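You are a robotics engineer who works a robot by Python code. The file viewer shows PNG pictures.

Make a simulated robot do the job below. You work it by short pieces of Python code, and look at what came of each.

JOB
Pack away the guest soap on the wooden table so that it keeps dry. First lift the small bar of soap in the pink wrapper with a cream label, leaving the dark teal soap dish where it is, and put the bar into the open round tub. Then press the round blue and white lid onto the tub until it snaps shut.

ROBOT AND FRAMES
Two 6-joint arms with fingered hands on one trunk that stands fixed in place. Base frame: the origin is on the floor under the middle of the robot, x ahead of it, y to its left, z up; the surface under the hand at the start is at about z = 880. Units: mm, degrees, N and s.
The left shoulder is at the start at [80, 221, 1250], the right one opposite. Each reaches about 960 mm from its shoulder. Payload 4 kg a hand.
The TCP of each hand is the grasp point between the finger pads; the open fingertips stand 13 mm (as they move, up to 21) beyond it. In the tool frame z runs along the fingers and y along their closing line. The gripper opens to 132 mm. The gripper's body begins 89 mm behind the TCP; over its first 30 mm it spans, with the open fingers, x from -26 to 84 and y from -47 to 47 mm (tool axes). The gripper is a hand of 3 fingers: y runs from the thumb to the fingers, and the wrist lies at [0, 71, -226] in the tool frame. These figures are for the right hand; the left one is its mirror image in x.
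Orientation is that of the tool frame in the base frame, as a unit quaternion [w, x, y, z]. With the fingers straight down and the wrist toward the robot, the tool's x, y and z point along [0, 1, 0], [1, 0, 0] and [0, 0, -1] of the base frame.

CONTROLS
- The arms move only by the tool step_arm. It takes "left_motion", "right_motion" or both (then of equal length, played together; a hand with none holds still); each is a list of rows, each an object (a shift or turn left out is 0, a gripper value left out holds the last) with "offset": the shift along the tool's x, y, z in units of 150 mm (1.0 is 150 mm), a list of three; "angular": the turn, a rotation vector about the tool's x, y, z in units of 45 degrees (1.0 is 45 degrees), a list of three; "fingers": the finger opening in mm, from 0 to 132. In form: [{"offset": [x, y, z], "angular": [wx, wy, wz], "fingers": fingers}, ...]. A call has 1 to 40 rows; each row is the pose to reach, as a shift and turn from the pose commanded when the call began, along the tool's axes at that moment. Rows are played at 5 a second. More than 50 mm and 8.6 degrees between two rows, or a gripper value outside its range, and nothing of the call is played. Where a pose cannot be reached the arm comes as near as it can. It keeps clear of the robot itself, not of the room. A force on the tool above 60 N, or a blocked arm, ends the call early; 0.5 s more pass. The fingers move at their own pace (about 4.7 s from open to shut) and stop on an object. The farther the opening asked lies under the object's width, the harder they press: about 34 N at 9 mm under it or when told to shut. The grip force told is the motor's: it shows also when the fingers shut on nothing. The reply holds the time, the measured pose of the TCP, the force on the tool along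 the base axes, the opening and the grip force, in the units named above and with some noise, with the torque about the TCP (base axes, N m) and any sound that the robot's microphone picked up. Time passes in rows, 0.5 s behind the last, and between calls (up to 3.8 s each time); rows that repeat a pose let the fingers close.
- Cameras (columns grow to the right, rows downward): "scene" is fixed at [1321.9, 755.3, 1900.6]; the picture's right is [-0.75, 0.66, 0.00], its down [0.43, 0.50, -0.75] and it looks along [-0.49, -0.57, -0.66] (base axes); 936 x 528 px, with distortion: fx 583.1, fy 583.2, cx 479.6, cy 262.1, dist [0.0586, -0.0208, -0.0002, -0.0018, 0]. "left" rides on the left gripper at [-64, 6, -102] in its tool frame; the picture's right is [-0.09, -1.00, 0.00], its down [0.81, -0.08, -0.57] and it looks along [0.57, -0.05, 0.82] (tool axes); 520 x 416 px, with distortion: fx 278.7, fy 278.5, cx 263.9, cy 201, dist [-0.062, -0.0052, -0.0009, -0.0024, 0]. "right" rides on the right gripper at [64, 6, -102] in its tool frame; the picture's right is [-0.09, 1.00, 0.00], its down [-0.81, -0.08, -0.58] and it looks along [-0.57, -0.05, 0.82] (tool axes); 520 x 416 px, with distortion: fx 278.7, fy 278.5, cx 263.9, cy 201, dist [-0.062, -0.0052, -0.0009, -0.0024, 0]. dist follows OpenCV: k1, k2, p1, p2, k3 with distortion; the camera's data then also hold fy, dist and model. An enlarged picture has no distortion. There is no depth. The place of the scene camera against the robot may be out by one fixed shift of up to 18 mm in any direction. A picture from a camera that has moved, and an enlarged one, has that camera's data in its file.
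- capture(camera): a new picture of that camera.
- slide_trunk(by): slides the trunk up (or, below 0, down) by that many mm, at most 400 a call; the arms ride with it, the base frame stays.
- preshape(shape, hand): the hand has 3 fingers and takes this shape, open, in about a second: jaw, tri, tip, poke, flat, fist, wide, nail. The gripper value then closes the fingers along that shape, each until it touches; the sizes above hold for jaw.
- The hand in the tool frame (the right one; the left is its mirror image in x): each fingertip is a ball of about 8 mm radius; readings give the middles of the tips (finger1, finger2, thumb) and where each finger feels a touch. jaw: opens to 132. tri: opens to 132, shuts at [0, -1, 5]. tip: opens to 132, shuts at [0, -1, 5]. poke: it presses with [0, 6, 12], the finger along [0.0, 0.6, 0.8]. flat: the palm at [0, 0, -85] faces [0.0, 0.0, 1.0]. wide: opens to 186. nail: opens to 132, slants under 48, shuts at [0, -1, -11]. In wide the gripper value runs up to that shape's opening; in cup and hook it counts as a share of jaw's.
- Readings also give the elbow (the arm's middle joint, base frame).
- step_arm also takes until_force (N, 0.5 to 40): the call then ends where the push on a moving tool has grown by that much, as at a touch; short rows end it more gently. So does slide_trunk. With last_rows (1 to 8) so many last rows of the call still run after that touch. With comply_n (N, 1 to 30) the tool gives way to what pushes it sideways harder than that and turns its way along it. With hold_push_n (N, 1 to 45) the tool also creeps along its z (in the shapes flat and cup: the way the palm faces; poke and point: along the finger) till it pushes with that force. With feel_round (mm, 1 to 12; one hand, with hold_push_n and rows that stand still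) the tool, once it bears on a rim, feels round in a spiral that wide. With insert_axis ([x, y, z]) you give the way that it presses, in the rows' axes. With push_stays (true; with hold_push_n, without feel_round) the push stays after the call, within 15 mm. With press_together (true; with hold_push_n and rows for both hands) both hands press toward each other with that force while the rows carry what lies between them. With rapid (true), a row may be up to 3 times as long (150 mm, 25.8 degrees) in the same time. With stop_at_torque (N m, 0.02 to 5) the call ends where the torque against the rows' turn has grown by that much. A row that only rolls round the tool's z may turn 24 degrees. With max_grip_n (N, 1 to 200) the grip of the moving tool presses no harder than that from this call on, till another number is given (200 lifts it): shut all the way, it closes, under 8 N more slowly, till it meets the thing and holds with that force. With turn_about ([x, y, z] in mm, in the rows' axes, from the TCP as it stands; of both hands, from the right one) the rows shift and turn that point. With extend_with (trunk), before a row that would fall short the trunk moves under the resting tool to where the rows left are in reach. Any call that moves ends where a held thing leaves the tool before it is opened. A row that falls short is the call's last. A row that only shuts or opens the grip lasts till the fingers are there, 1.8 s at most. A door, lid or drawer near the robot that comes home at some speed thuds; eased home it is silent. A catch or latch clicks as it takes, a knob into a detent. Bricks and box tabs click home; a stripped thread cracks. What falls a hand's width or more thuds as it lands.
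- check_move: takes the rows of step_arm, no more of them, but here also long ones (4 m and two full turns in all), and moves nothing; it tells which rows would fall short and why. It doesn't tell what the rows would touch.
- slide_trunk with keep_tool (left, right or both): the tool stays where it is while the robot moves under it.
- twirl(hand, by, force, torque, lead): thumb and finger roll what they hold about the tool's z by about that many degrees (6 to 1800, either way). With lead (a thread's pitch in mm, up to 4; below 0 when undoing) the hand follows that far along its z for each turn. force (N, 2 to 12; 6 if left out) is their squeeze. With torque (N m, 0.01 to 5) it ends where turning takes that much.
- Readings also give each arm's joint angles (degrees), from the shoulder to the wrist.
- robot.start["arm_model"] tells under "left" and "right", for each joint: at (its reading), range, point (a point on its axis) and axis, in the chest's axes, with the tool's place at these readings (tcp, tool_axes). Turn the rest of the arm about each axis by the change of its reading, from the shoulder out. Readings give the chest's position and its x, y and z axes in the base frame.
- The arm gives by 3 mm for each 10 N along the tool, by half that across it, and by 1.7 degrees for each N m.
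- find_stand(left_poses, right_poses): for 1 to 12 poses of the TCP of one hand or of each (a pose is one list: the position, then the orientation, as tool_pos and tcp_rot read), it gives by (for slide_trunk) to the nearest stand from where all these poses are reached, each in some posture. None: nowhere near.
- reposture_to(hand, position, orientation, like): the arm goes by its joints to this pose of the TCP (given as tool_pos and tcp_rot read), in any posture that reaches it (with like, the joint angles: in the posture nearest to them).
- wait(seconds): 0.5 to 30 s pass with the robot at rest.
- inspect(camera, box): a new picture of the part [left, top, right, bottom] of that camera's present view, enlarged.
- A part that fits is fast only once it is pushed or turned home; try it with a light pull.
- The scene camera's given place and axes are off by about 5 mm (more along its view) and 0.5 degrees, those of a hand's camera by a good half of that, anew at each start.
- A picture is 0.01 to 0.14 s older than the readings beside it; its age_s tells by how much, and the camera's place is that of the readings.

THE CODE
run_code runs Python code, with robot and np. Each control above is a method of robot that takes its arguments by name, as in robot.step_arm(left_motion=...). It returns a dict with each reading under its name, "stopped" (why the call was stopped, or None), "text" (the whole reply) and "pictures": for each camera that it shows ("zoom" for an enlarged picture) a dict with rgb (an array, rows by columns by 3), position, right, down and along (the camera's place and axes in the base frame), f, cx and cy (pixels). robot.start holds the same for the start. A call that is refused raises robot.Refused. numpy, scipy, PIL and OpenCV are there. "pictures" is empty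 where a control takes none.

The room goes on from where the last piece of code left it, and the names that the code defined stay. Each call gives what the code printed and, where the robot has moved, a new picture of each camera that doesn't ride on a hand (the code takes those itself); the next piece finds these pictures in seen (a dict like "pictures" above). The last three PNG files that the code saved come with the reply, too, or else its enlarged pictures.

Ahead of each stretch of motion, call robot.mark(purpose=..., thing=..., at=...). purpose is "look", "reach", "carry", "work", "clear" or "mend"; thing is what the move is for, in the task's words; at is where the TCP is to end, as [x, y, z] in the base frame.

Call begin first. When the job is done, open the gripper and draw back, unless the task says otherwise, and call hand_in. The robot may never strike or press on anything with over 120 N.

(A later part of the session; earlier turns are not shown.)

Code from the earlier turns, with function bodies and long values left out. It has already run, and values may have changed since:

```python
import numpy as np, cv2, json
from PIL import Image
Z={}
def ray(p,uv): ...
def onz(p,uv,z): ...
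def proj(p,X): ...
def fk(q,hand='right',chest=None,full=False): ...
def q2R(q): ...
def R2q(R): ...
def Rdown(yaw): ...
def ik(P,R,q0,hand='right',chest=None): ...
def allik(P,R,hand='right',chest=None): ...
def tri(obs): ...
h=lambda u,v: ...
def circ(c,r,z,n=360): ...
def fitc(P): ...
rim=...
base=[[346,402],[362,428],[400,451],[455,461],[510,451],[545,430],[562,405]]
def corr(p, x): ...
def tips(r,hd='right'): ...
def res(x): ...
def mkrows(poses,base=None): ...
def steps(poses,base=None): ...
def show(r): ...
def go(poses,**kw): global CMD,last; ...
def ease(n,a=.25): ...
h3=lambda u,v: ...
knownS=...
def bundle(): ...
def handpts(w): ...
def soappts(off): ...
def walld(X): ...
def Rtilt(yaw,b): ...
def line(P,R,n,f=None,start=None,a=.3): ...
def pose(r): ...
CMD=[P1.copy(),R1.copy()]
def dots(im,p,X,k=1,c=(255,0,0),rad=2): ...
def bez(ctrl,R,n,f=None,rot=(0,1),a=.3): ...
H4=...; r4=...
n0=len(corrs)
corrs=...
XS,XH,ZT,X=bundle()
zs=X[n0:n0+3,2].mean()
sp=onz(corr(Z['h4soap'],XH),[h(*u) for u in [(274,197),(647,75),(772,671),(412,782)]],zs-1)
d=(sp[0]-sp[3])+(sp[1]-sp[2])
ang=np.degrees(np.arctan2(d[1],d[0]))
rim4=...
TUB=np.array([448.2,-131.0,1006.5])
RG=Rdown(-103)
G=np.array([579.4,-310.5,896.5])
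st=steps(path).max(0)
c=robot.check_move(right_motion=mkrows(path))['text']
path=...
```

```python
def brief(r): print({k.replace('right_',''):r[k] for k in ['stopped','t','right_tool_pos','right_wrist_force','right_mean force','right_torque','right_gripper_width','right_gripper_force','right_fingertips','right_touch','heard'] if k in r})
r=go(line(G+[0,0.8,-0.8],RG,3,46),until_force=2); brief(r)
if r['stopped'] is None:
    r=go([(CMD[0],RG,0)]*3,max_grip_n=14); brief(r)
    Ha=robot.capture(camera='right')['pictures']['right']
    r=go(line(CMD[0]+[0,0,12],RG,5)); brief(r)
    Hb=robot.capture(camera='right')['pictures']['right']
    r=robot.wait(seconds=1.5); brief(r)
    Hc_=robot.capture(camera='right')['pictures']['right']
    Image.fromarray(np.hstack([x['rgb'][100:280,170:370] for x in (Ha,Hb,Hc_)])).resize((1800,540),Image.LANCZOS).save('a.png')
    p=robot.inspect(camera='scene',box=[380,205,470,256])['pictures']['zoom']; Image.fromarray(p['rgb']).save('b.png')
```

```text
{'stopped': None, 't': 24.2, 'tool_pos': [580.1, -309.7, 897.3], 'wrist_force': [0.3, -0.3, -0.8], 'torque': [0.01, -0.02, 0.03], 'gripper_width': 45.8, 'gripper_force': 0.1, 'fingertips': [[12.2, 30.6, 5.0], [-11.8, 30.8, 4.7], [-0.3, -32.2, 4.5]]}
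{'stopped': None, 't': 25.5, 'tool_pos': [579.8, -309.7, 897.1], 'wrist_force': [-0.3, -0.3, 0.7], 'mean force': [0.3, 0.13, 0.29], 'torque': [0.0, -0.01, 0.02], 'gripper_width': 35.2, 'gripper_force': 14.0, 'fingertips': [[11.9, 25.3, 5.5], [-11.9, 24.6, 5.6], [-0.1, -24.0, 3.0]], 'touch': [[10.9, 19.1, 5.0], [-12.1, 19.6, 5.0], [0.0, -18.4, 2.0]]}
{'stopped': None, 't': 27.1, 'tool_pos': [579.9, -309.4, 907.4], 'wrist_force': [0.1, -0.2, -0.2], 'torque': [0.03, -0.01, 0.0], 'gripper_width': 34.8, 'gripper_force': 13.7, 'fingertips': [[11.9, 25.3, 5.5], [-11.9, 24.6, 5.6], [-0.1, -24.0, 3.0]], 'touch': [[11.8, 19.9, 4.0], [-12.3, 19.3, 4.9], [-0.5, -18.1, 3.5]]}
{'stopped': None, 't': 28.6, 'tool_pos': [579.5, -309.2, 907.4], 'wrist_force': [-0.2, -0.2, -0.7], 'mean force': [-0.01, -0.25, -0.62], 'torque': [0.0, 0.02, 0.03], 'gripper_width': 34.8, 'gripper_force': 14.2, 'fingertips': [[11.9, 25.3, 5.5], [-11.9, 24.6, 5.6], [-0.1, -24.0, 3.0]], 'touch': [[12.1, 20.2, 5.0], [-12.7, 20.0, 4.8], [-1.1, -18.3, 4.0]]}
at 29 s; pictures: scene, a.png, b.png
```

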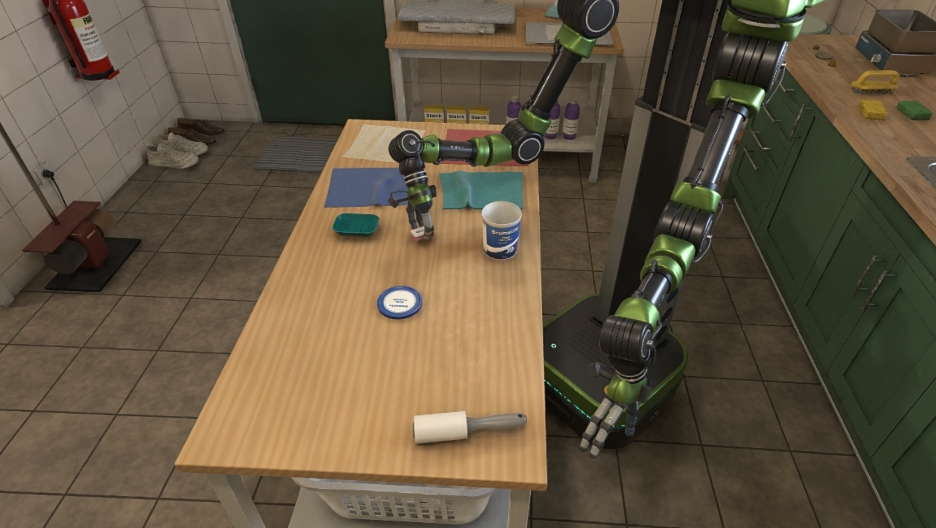

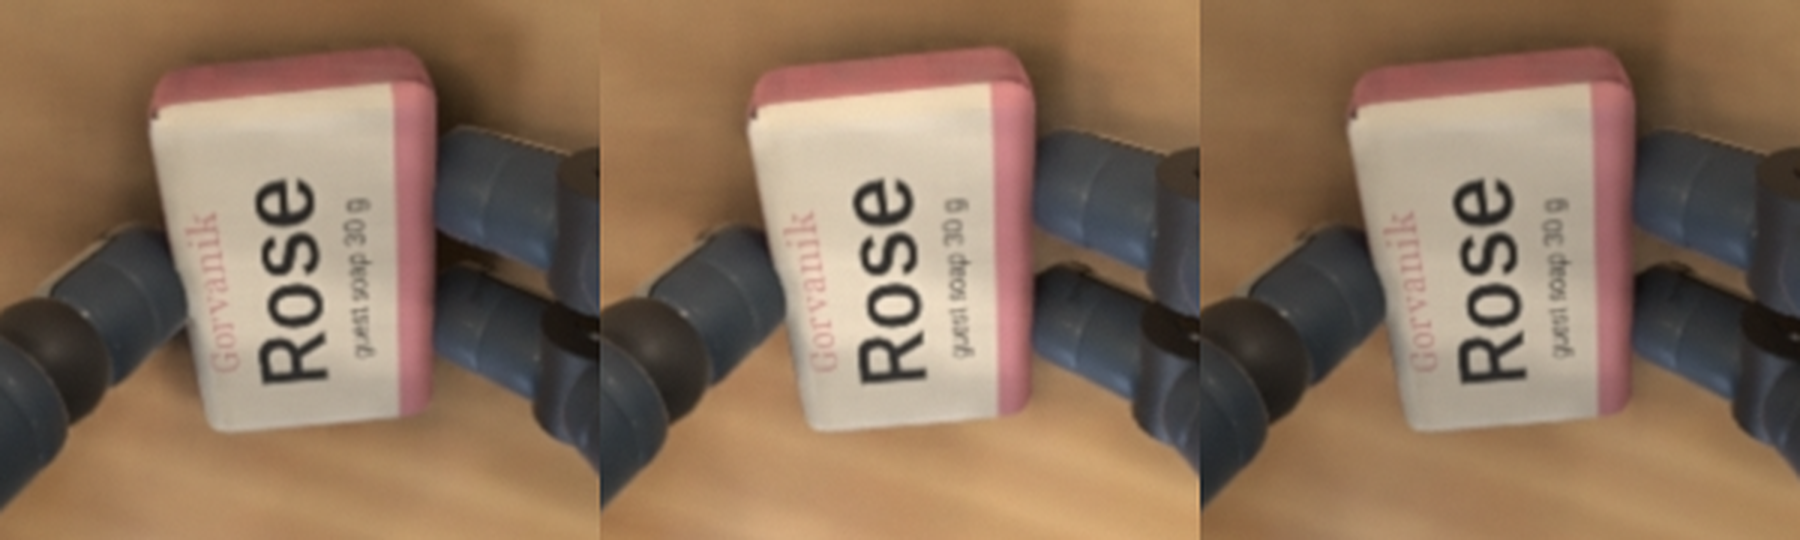

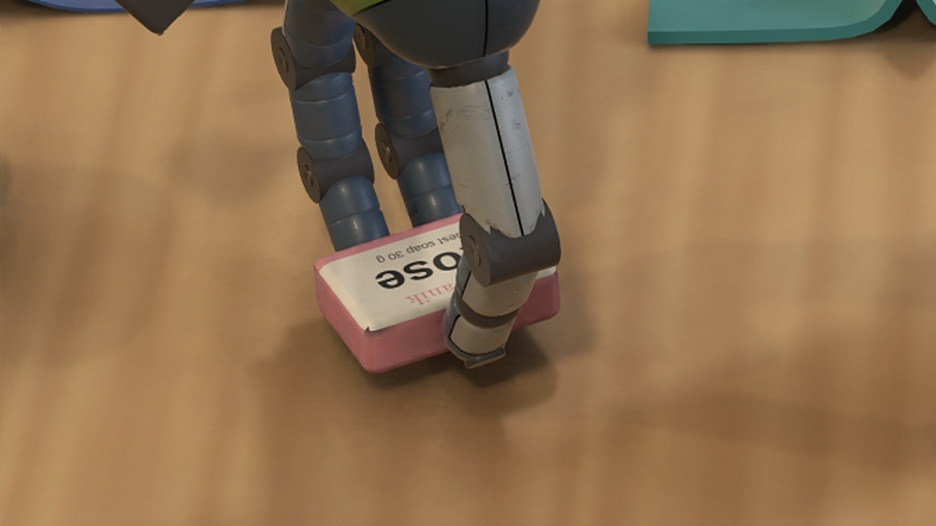

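```python
RT=Rtilt(-108,22); HOV=TUB+Rdown(-108)@[5,-3.3,0]+[0,0,38]
path=bez([CMD[0]+[0,0,150],HOV+[70,-95,35],HOV+[0,0,40],HOV],RT,22,rot=(.08,.8))
st=steps(path).max(0); print(st); c=robot.check_move(right_motion=mkrows(path))['text']; print(c)
Hp=np.r_[handpts(36),soappts(0)]
cl=np.array([(walld(Hp[:,:3]@p[1].T+p[0]-TUB)-Hp[:,3]).min() for p in path]); print(cl)
if 'every row' in c and st[0]<50 and st[1]<8.6 and cl.min()>12:
    robot.mark(purpose='carry',thing='bar of soap into the open round tub',at=(HOV-[0,0,46]).tolist())
    r=go(path); brief(r); r6=r
    H6=robot.capture(camera='right')['pictures']['right']
    im=np.array(Image.fromarray(H6['rgb']).resize((1560,1248),Image.LANCZOS)); dots(im,corr(H6,XH),circ(TUB,51.5,TUB[2],72),3); Image.fromarray(im).save('a.png')
    p=robot.inspect(camera='scene',box=[440,160,560,245])['pictures']['zoom']; Z['s6']=p
    im=p['rgb'].copy(); dots(im,corr(p,XS),tips(r)); Image.fromarray(im).save('b.png')
```

```text
[19.1  2.7]
every row is in reach
right fingertips at the last pose, as now bent (base frame): [[459.0, -157.0, 1044.0], [437.0, -151.0, 1035.0], [462.0, -107.0, 1042.0]]
[132.4 132.  130.9 128.8 125.  120.5 115.9 109.7  98.5  86.2  73.4  61.
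  49.9  41.7  38.6  39.7  39.5  41.8  41.7  35.   29.5  28.1]
{'stopped': None, 't': 34.1, 'tool_pos': [453.0, -129.9, 1045.3], 'wrist_force': [-0.2, -0.8, -1.8], 'torque': [0.02, 0.0, -0.01], 'gripper_width': 35.1, 'gripper_force': 13.7, 'fingertips': [[11.9, 25.3, 5.5], [-11.9, 24.6, 5.6], [0.1, -25.5, 3.2]], 'touch': [[12.6, 19.4, 4.9], [-11.4, 19.8, 4.4], [-0.7, -18.0, 4.4]]}
at 34 s; pictures: scene, a.png, b.png
```

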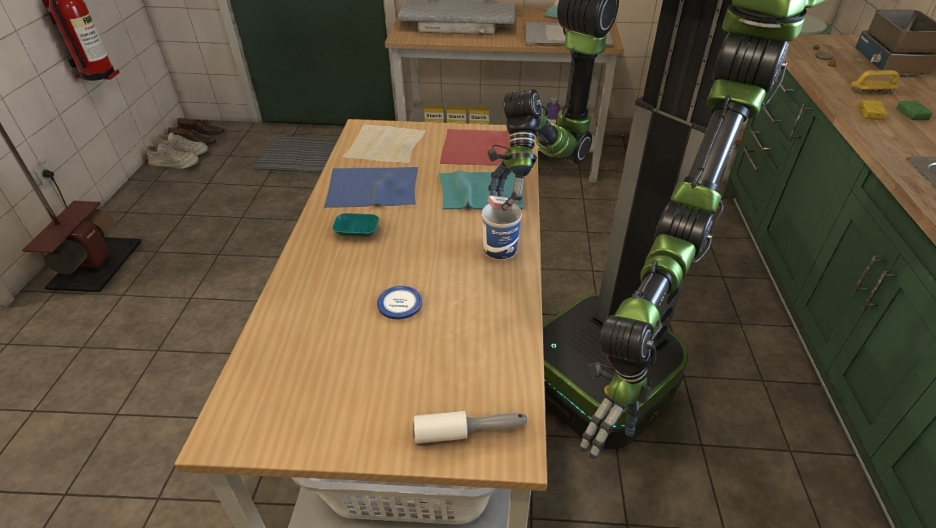

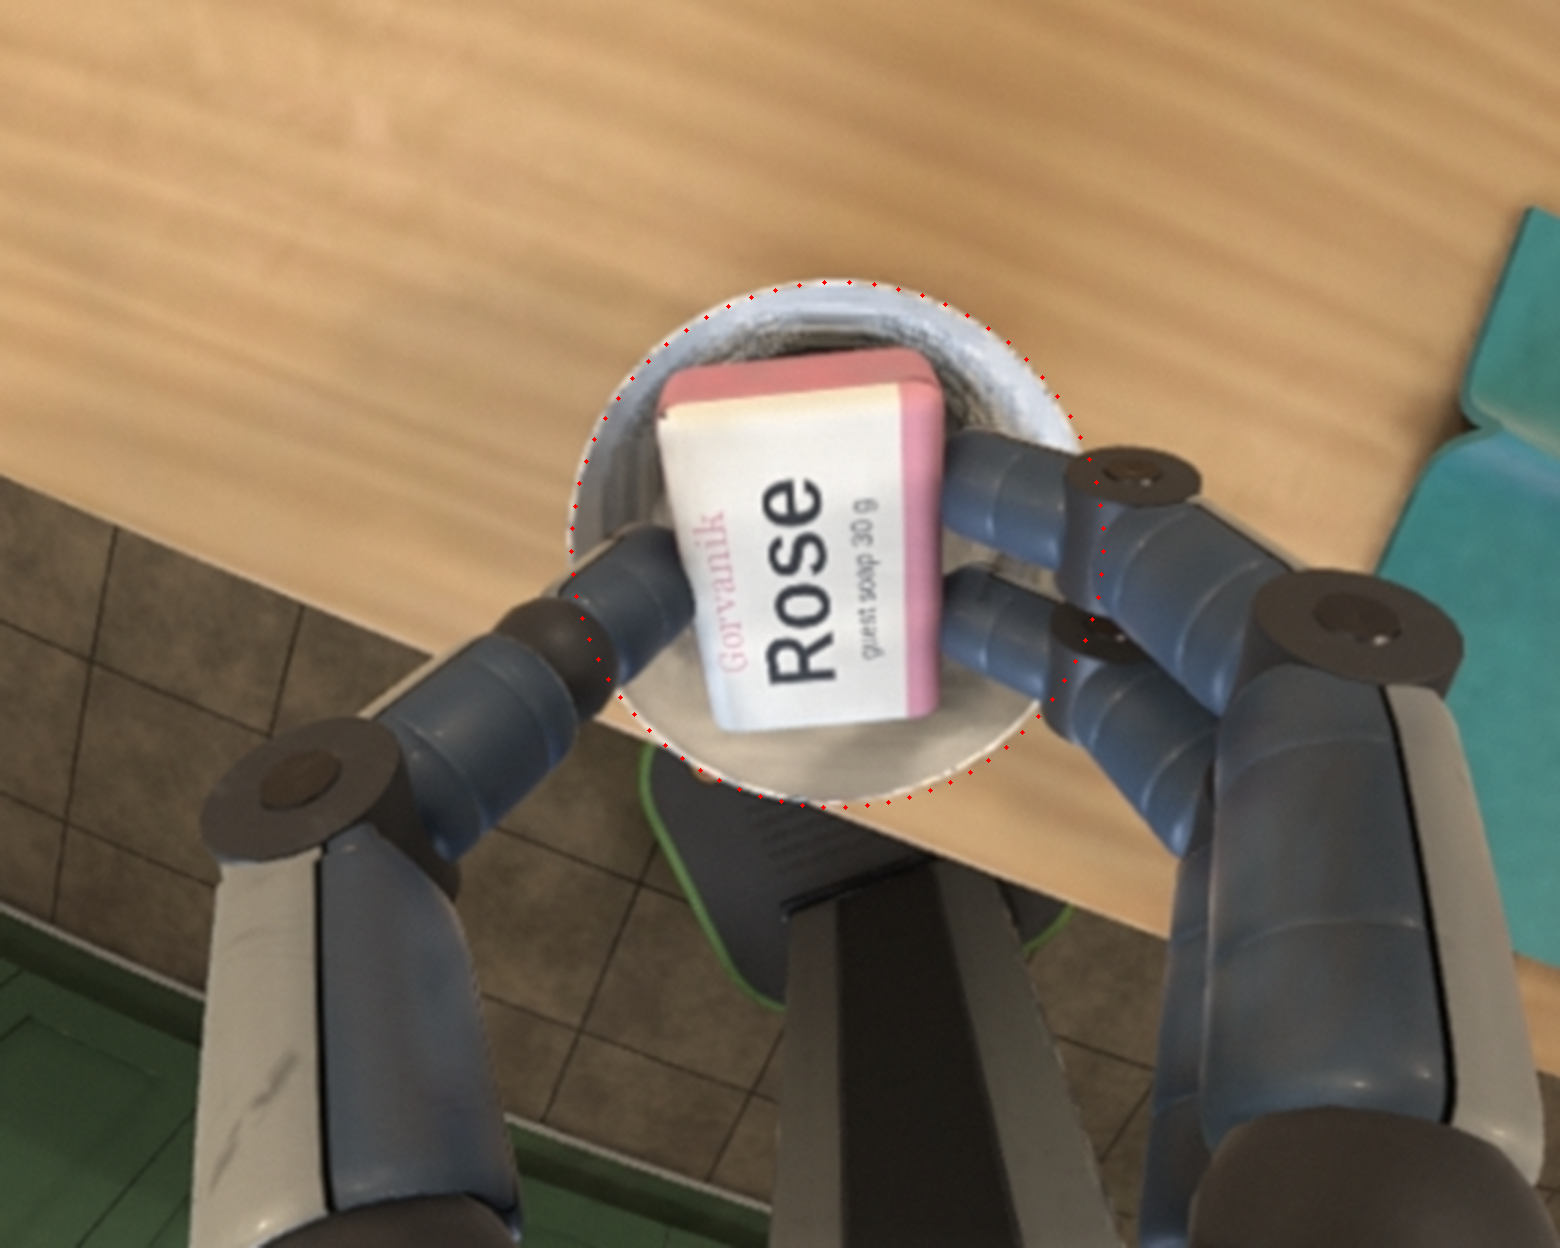

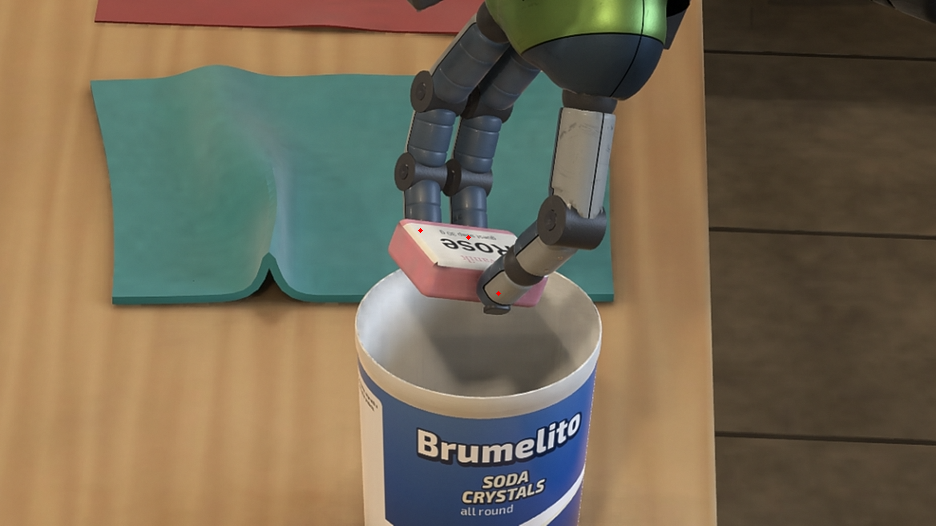

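```python
rim6=[h3(*u) for u in [(566,545),(580,462),(625,378),(700,314),(770,286),(840,278),(920,291),(990,326),(1045,378),(1082,445),(1035,713),(985,759),(910,794),(840,804),(770,797),(700,771),(650,735),(613,690)]]
for z in [1004,1006.5,1009]: print(z,fitc(onz(corr(H6,XH),rim6,z)))
TUB[:2]=fitc(onz(corr(H6,XH),rim6,1006.5))[0][:2]
Hp=np.r_[handpts(42),soappts(1)]; W=Hp[:,:3]@RT.T; best=None
for ax in np.arange(0,15,1.):
    for ay in np.arange(-6,1,.5):
        o=Rdown(-108)@[ax,ay,0]; z=40
        while z>-60:
            c=(walld(W+o+[0,0,z])-Hp[:,3]).min()
            if c<2.1: break
            z-=max(.3,c-2)
        if best is None or z<best[0]: best=(z,ax,ay)
print(best)
REL=TUB+Rdown(-108)@[best[1],best[2],0]+[0,0,best[0]]; print(REL)
r=go(line(REL,RT,10),until_force=2); brief(r)
H7=robot.capture(camera='right')['pictures']['right']
Image.fromarray(H7['rgb']).resize((1040,832),Image.LANCZOS).save('a.png')
if r['stopped'] is None:
    robot.mark(purpose='clear',thing='bar of soap in the tub',at=(REL+[0,0,55]).tolist())
    r=go([(CMD[0],RT,42)]*2); print(r['text'])
H8=robot.capture(camera='right')['pictures']['right']
Image.fromarray(H8['rgb']).resize((1560,1248),Image.LANCZOS).save('c.png')
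p=robot.inspect(camera='scene',box=[440,180,560,265])['pictures']['zoom']; Image.fromarray(p['rgb']).save('b.png')
```

```text
1004 (array([ 448.6, -130.4,   52.5]), np.float64(0.2482175151641428))
1006.5 (array([ 449. , -130.6,   51.7]), np.float64(0.2443792915994507))
1009 (array([ 449.4, -130.7,   50.9]), np.float64(0.24054106848451795))
(np.float64(-8.029708386753027), np.float64(10.0), np.float64(-3.0))
[ 459.5 -130.8  998.5]
{'stopped': None, 't': 36.7, 'tool_pos': [458.1, -131.9, 999.3], 'wrist_force': [-0.6, -0.9, -0.1], 'torque': [0.01, -0.04, -0.01], 'gripper_width': 34.3, 'gripper_force': 14.4, 'fingertips': [[11.5, 23.7, 5.3], [-12.5, 23.8, 4.7], [-0.9, -25.4, 4.2]], 'touch': [[11.3, 18.6, 4.9], [-11.9, 19.3, 5.0], [0.5, -19.5, 3.9]]}
t: 38.2
left_tool_pos: [688.8, 443.4, 885.0]
left_tcp_rot: [0.104, 0.685, 0.686, 0.222]
left_wrist_force: [-1.2, 0.5, -0.5]
left_mean force: [0.1, 0.04, 0.08]
left_torque: [-0.01, 0.02, -0.02]
left_gripper_width: 131.9
left_gripper_force: 0.0
left_shape: jaw
left_fingertips: [[-11.4, 74.0, 4.9], [12.1, 73.9, 4.5], [0.0, -74.9, 4.4]]
left_joint angles: [17.8, 36.4, 0.0, 56.6, -12.6, -102.8, -16.1]
left_elbow: [319.6, 298.5, 1137.8]
right_tool_pos: [458.4, -131.7, 999.1]
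right_tcp_rot: [0.032, 0.97, -0.151, 0.189]
right_wrist_force: [0.6, 1.1, 0.4]
right_mean force: [-0.28, 0.42, 0.04]
right_torque: [-0.02, -0.06, -0.01]
right_gripper_width: 40.8
right_gripper_force: 0.0
right_shape: jaw
right_fingertips: [[12.0, 28.1, 4.6], [-12.0, 28.3, 4.6], [0.0, -28.9, 3.7]]
right_touch: [-, [-13.0, 51.6, -11.2], [-3.2, -44.0, -7.0]]
right_joint angles: [-10.1, -8.9, 0.0, 135.0, -154.5, 88.2, -62.1]
right_elbow: [60.1, -223.4, 1038.8]
right joints allow a turn about the tool's z of: [20.0, -30.0]
trunk travel left (down, up): [-668.0, 172.0]
chest position: [2.5, 1.1, 1415.3]
chest axes: [[1.0, 0.0, -0.0024], [0.0, 1.0, -0.0007], [0.0024, 0.0007, 1.0]]
at 38 s; pictures: scene, a.png, c.png, b.png
```

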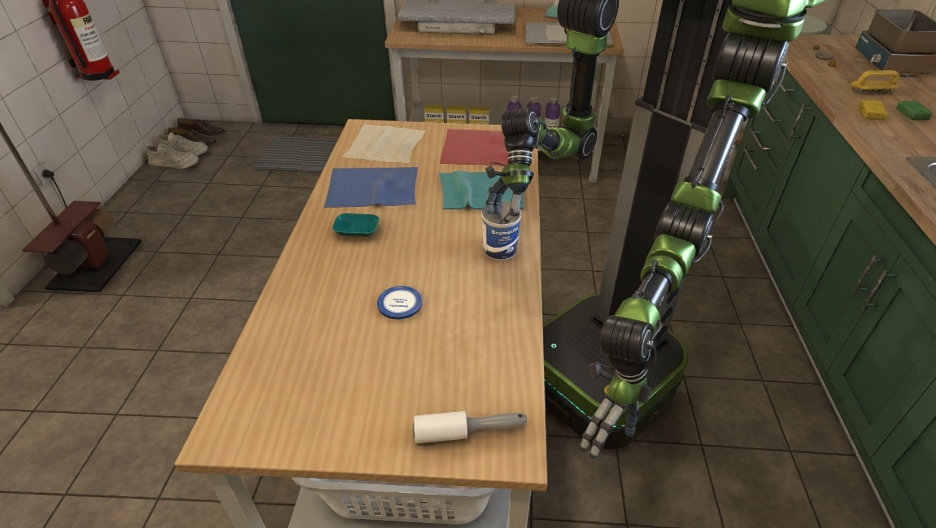

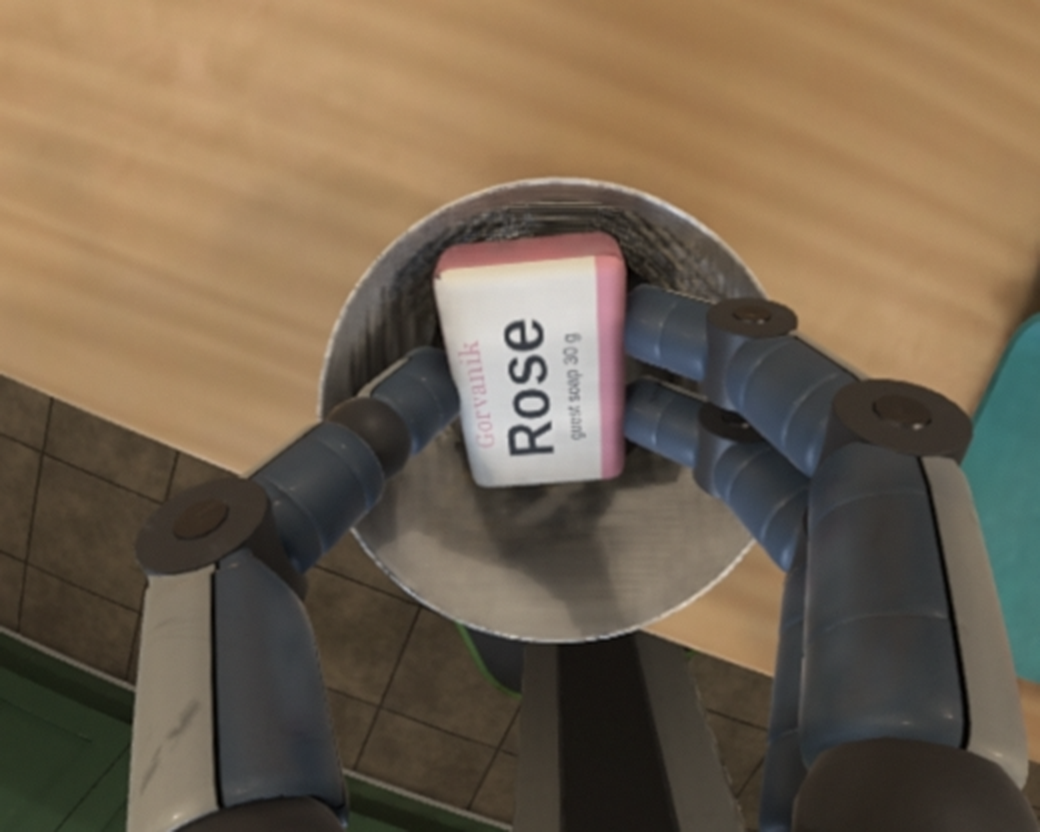

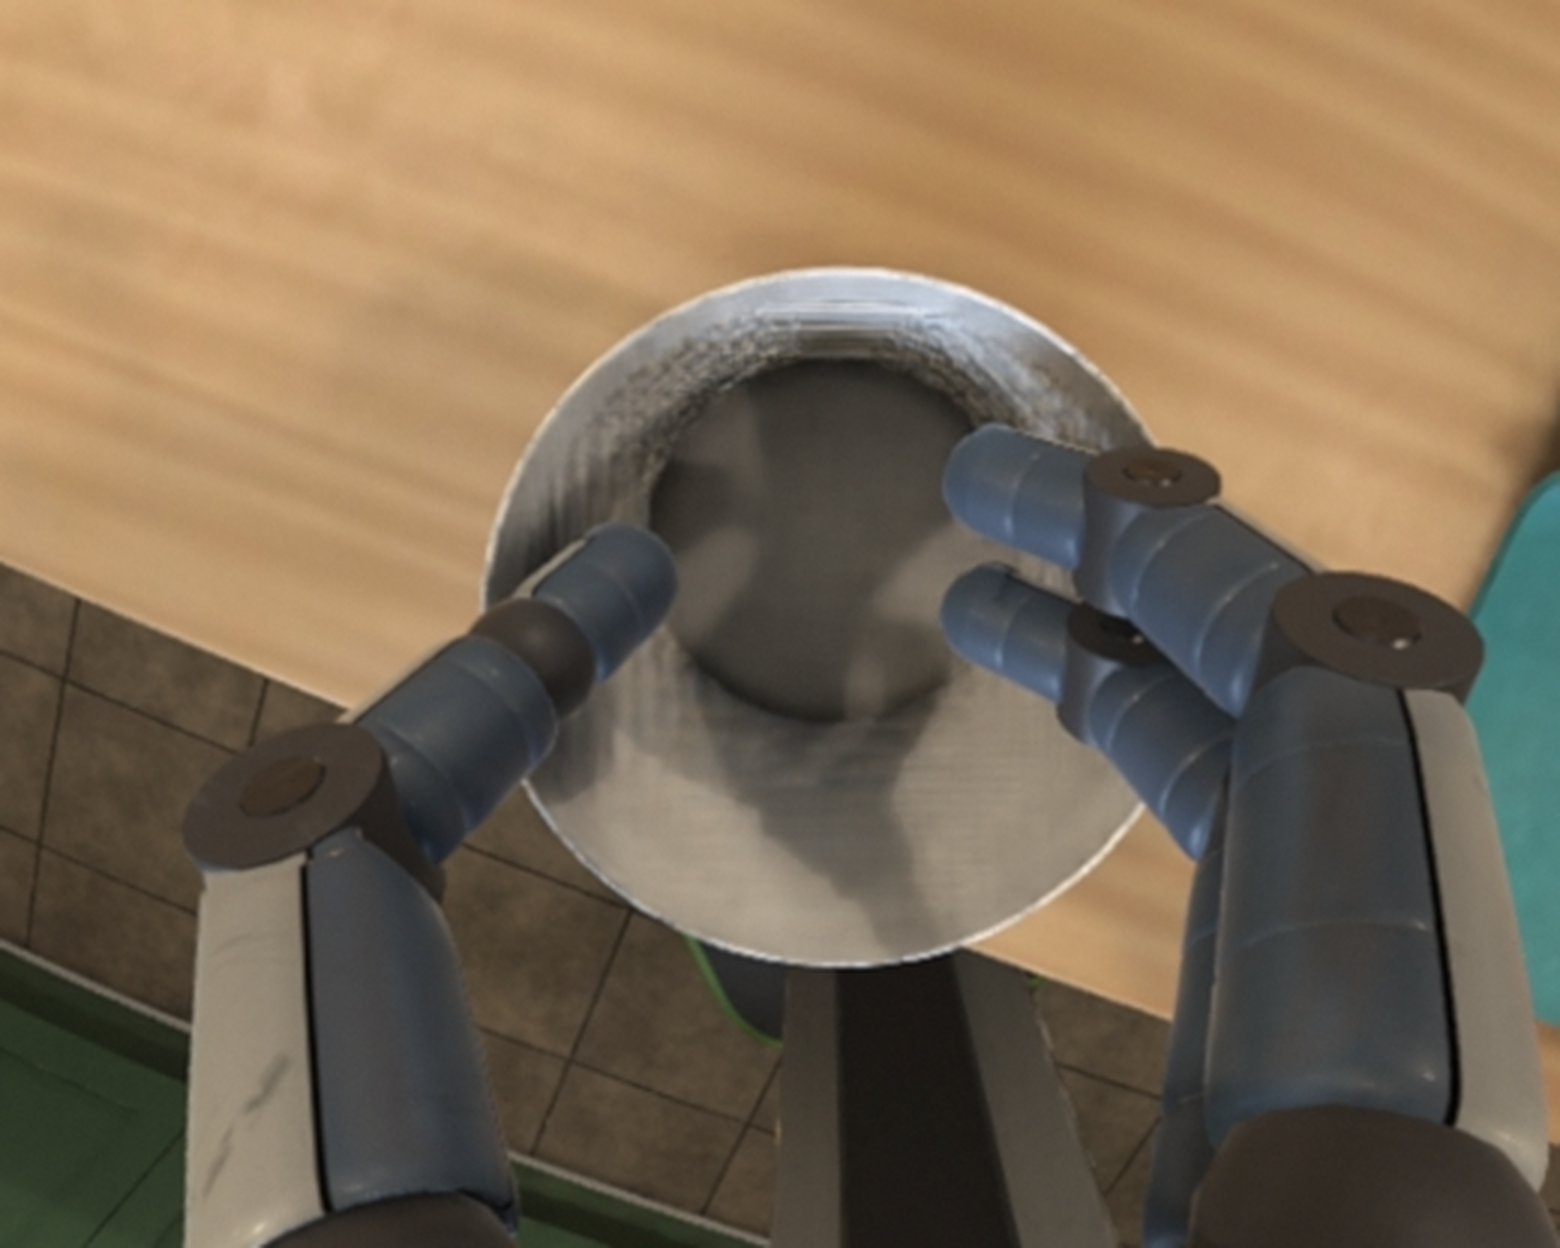

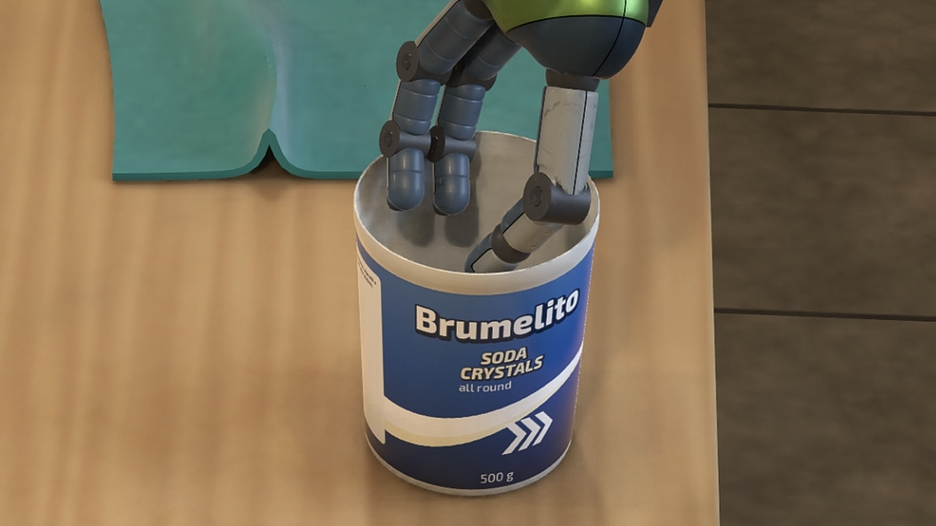

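```python
fl=[h3(*u) for u in [(650,510),(670,447),(730,385),(830,358),(900,370),(965,415),(945,680),(890,712),(830,721),(760,706),(700,665)]]
for z in [882,890,900,910,920,930]: print(z,fitc(onz(corr(H8,XH),fl,z)))
H9=robot.capture(camera='right')['pictures']['right']
p=robot.inspect(camera='right',box=[180,100,380,260])['pictures']['zoom']
im=(255*(p['rgb']/255.)**.7).astype(np.uint8)
Image.fromarray(im).resize((1040,832),Image.LANCZOS).save('a.png')
p=robot.capture(camera='scene')['pictures']['scene']
Image.fromarray(p['rgb']).resize((1872,1056),Image.LANCZOS).save('b.png')
p=robot.inspect(camera='scene',box=[455,190,550,270])['pictures']['zoom']; Image.fromarray(np.vstack([p['rgb'],Z['tub']['rgb']])).save('c.png')
```

```text
882 (array([ 446.7, -128.1,   52.7]), np.float64(0.5135169125350458))
890 (array([ 447.8, -128.4,   50.9]), np.float64(0.49621803768878436))
900 (array([ 449.2, -128.9,   48.7]), np.float64(0.4745944447862911))
910 (array([ 450.6, -129.3,   46.4]), np.float64(0.45297085150143346))
920 (array([ 452.1, -129.8,   44.2]), np.float64(0.431347258219418))
930 (array([ 453.5, -130.2,   42. ]), np.float64(0.40972366502749935))
at 38 s; pictures: a.png, b.png, c.png
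```

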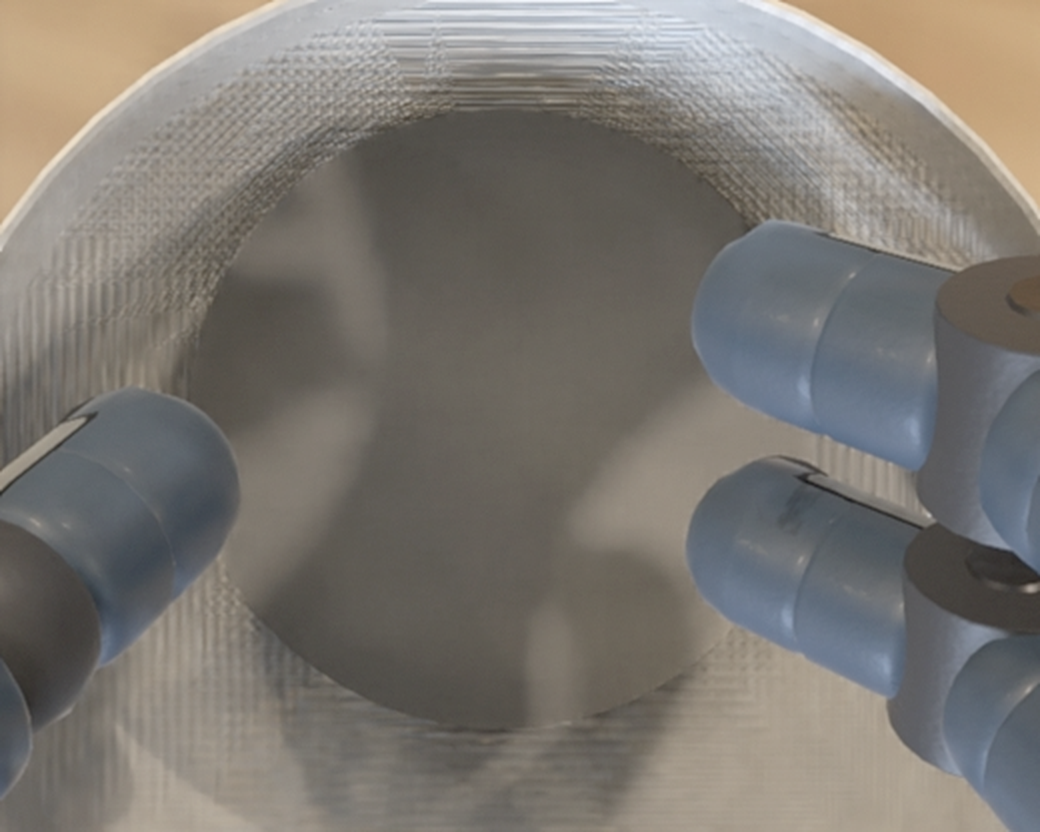

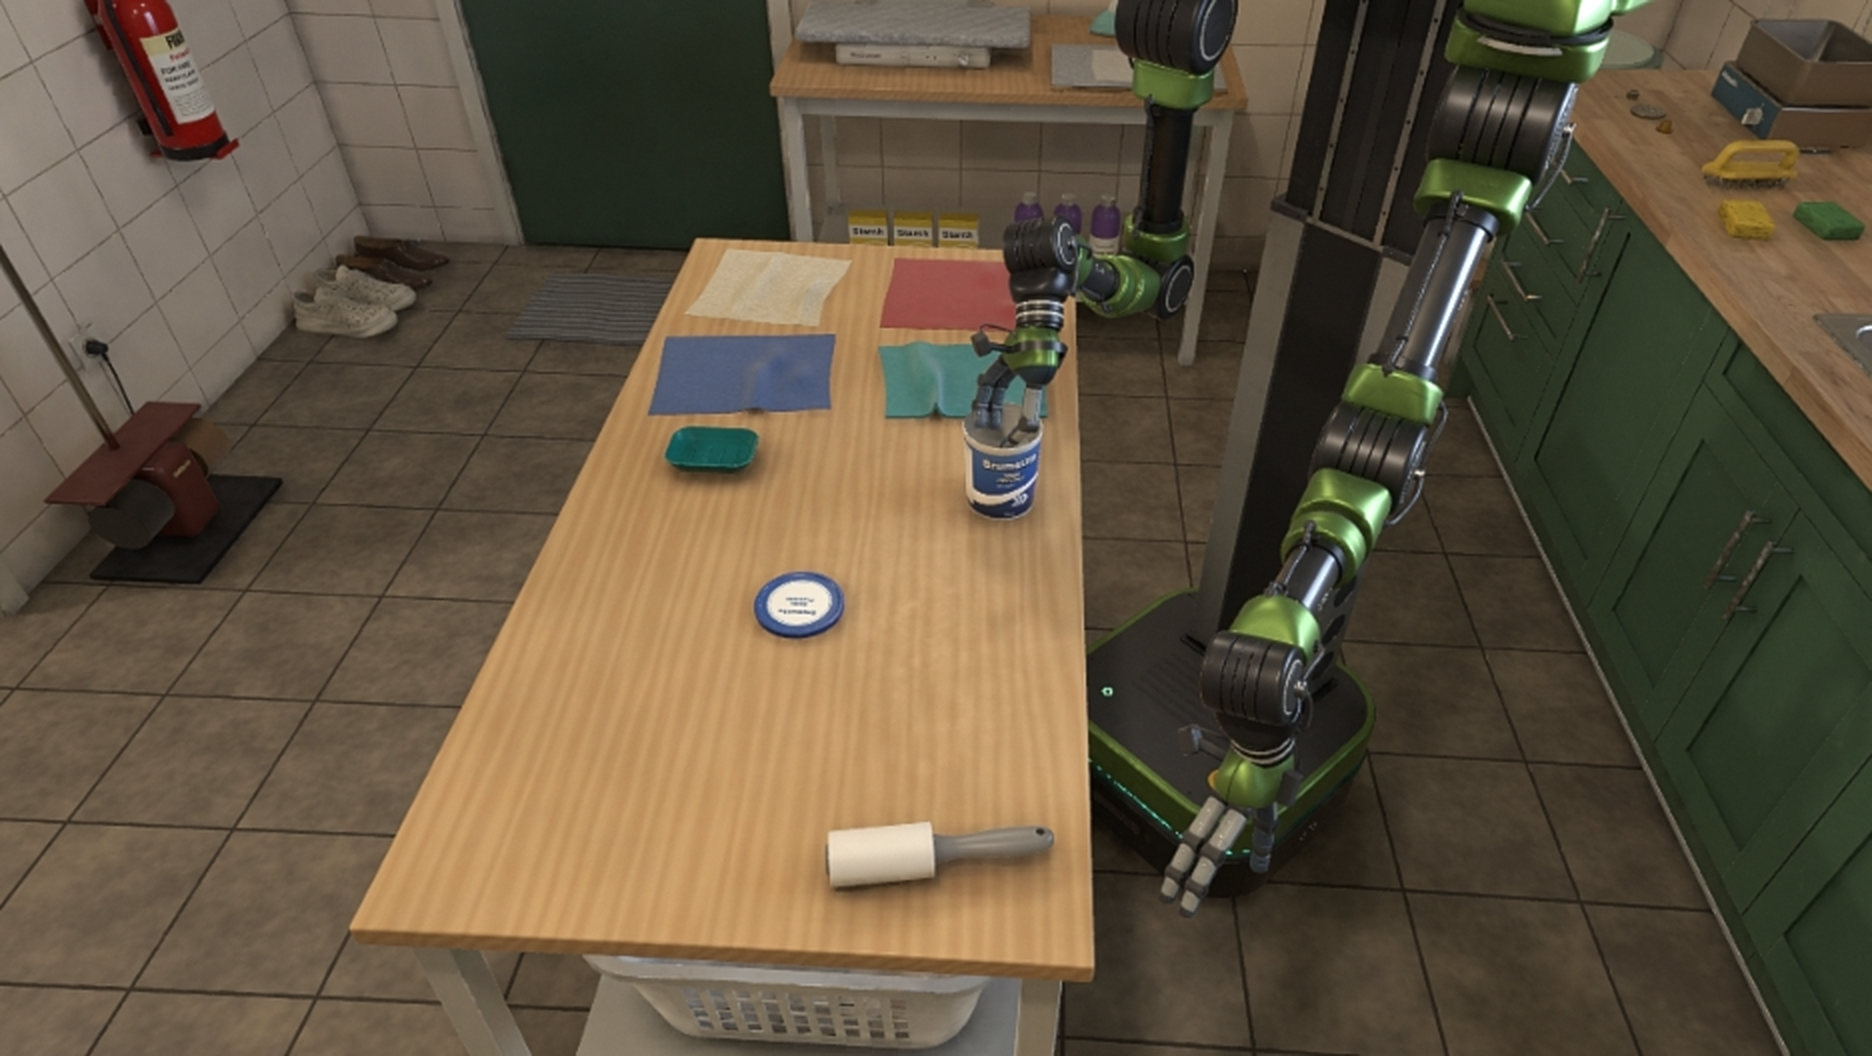

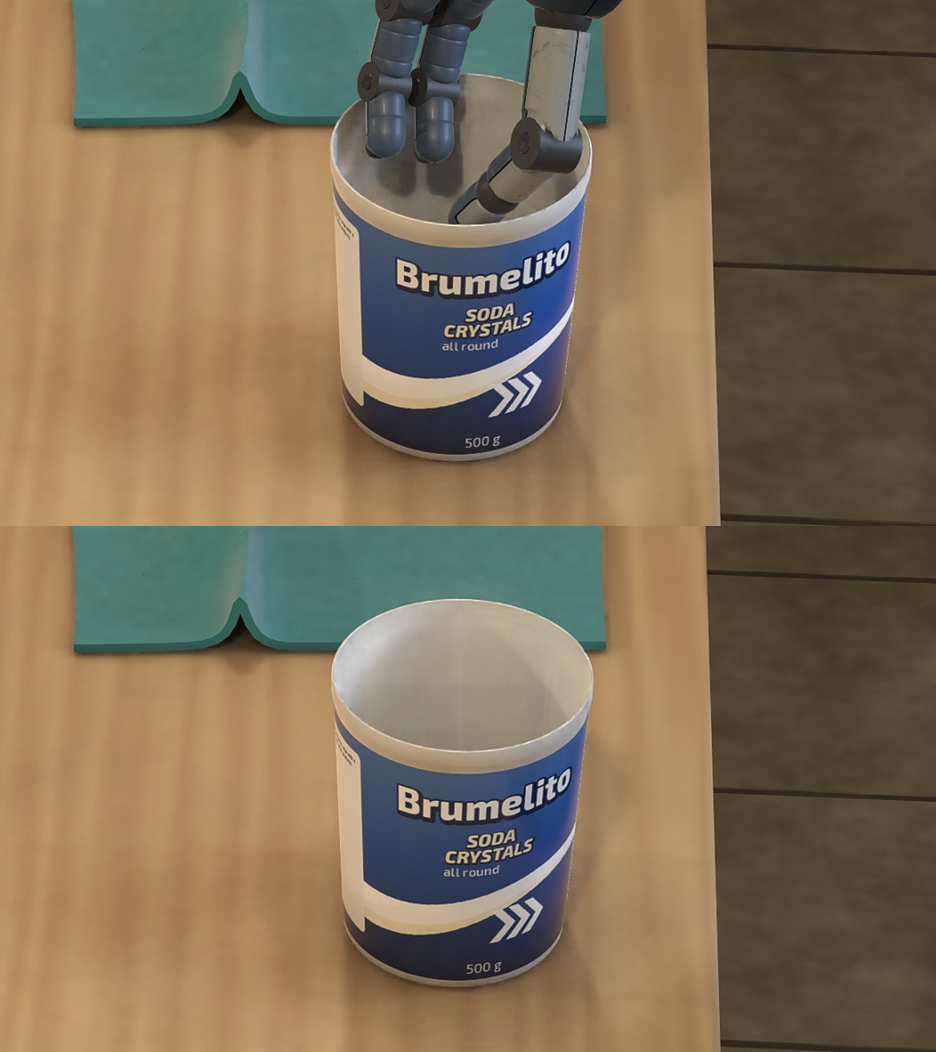

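```python
lidtop=[[227,265],[699,245],[470,92],[455,420]]
print(fitc(onz(corr(Z['lid'],XS),lidtop,890)))
lidbot=[[250,358],[300,407],[380,438],[450,445],[530,434],[620,393],[680,335]]
print(fitc(onz(corr(Z['lid'],XS),lidbot,ZT)))
LID=np.r_[fitc(onz(corr(Z['lid'],XS),lidbot,ZT))[0][:2],ZT]
RL=Rdown(-138); PRE=LID+[0,0,50]
path=bez([CMD[0]+[0,0,110],CMD[0]+[40,0,90],PRE+[-40,0,130],PRE],RL,24,f=lambda u,i:None if u<.09 else min(126,42+84*(u-.05)/.7),rot=(.1,.85))
st=steps(path).max(0); print(st); c=robot.check_move(right_motion=mkrows(path))['text']; print(c)
cl=np.array([(lambda Hp:(walld(Hp[:,:3]@p[1].T+p[0]-TUB)-Hp[:,3]).min())(handpts(p[2] or 42)) for p in path]); print(cl)
if 'every row' in c and st[0]<50 and st[1]<8.6 and cl[5:].min()>15:
    robot.mark(purpose='reach',thing='round blue and white lid',at=(LID+[0,0,13]).tolist())
    r=go(path); brief(r); r10=r
    H10=robot.capture(camera='right')['pictures']['right']
    im=np.array(Image.fromarray(H10['rgb']).resize((1560,1248),Image.LANCZOS)); dots(im,corr(H10,XH),circ(LID,54.8,890,72),3); Image.fromarray(im).save('a.png')
    p=robot.inspect(camera='scene',box=[340,255,460,330])['pictures']['zoom']; Z['s10']=p
    im=p['rgb'].copy(); dots(im,corr(p,XS),tips(r)); Image.fromarray(im).save('b.png')
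```

```text
(array([ 777.2, -141.4,   54.7]), np.float64(0.2127475695962957))
(array([ 776.6, -142. ,   54.9]), np.float64(0.20832020303652143))
[22.6  3.9]
every row is in reach
right fingertips at the last pose, as now bent (base frame): [[764.0, -170.0, 927.0], [748.0, -152.0, 928.0], [798.0, -123.0, 928.0]]
[  2.9   5.2   8.8  19.4  33.6  46.2  50.9  53.7  58.3  65.4  74.6  85.5
  97.6 110.6 123.8 137.  151.1 166.5 181.3 193.3 201.8 207.1 209.8 210.6]
{'stopped': None, 't': 43.4, 'tool_pos': [776.7, -142.8, 931.7], 'wrist_force': [0.1, -1.3, -0.5], 'torque': [-0.01, -0.03, 0.02], 'gripper_width': 127.5, 'gripper_force': 0.0, 'fingertips': [[11.7, 71.1, 5.3], [-10.9, 71.0, 6.1], [0.2, -72.3, 4.4]]}
at 43 s; pictures: scene, a.png, b.png
```

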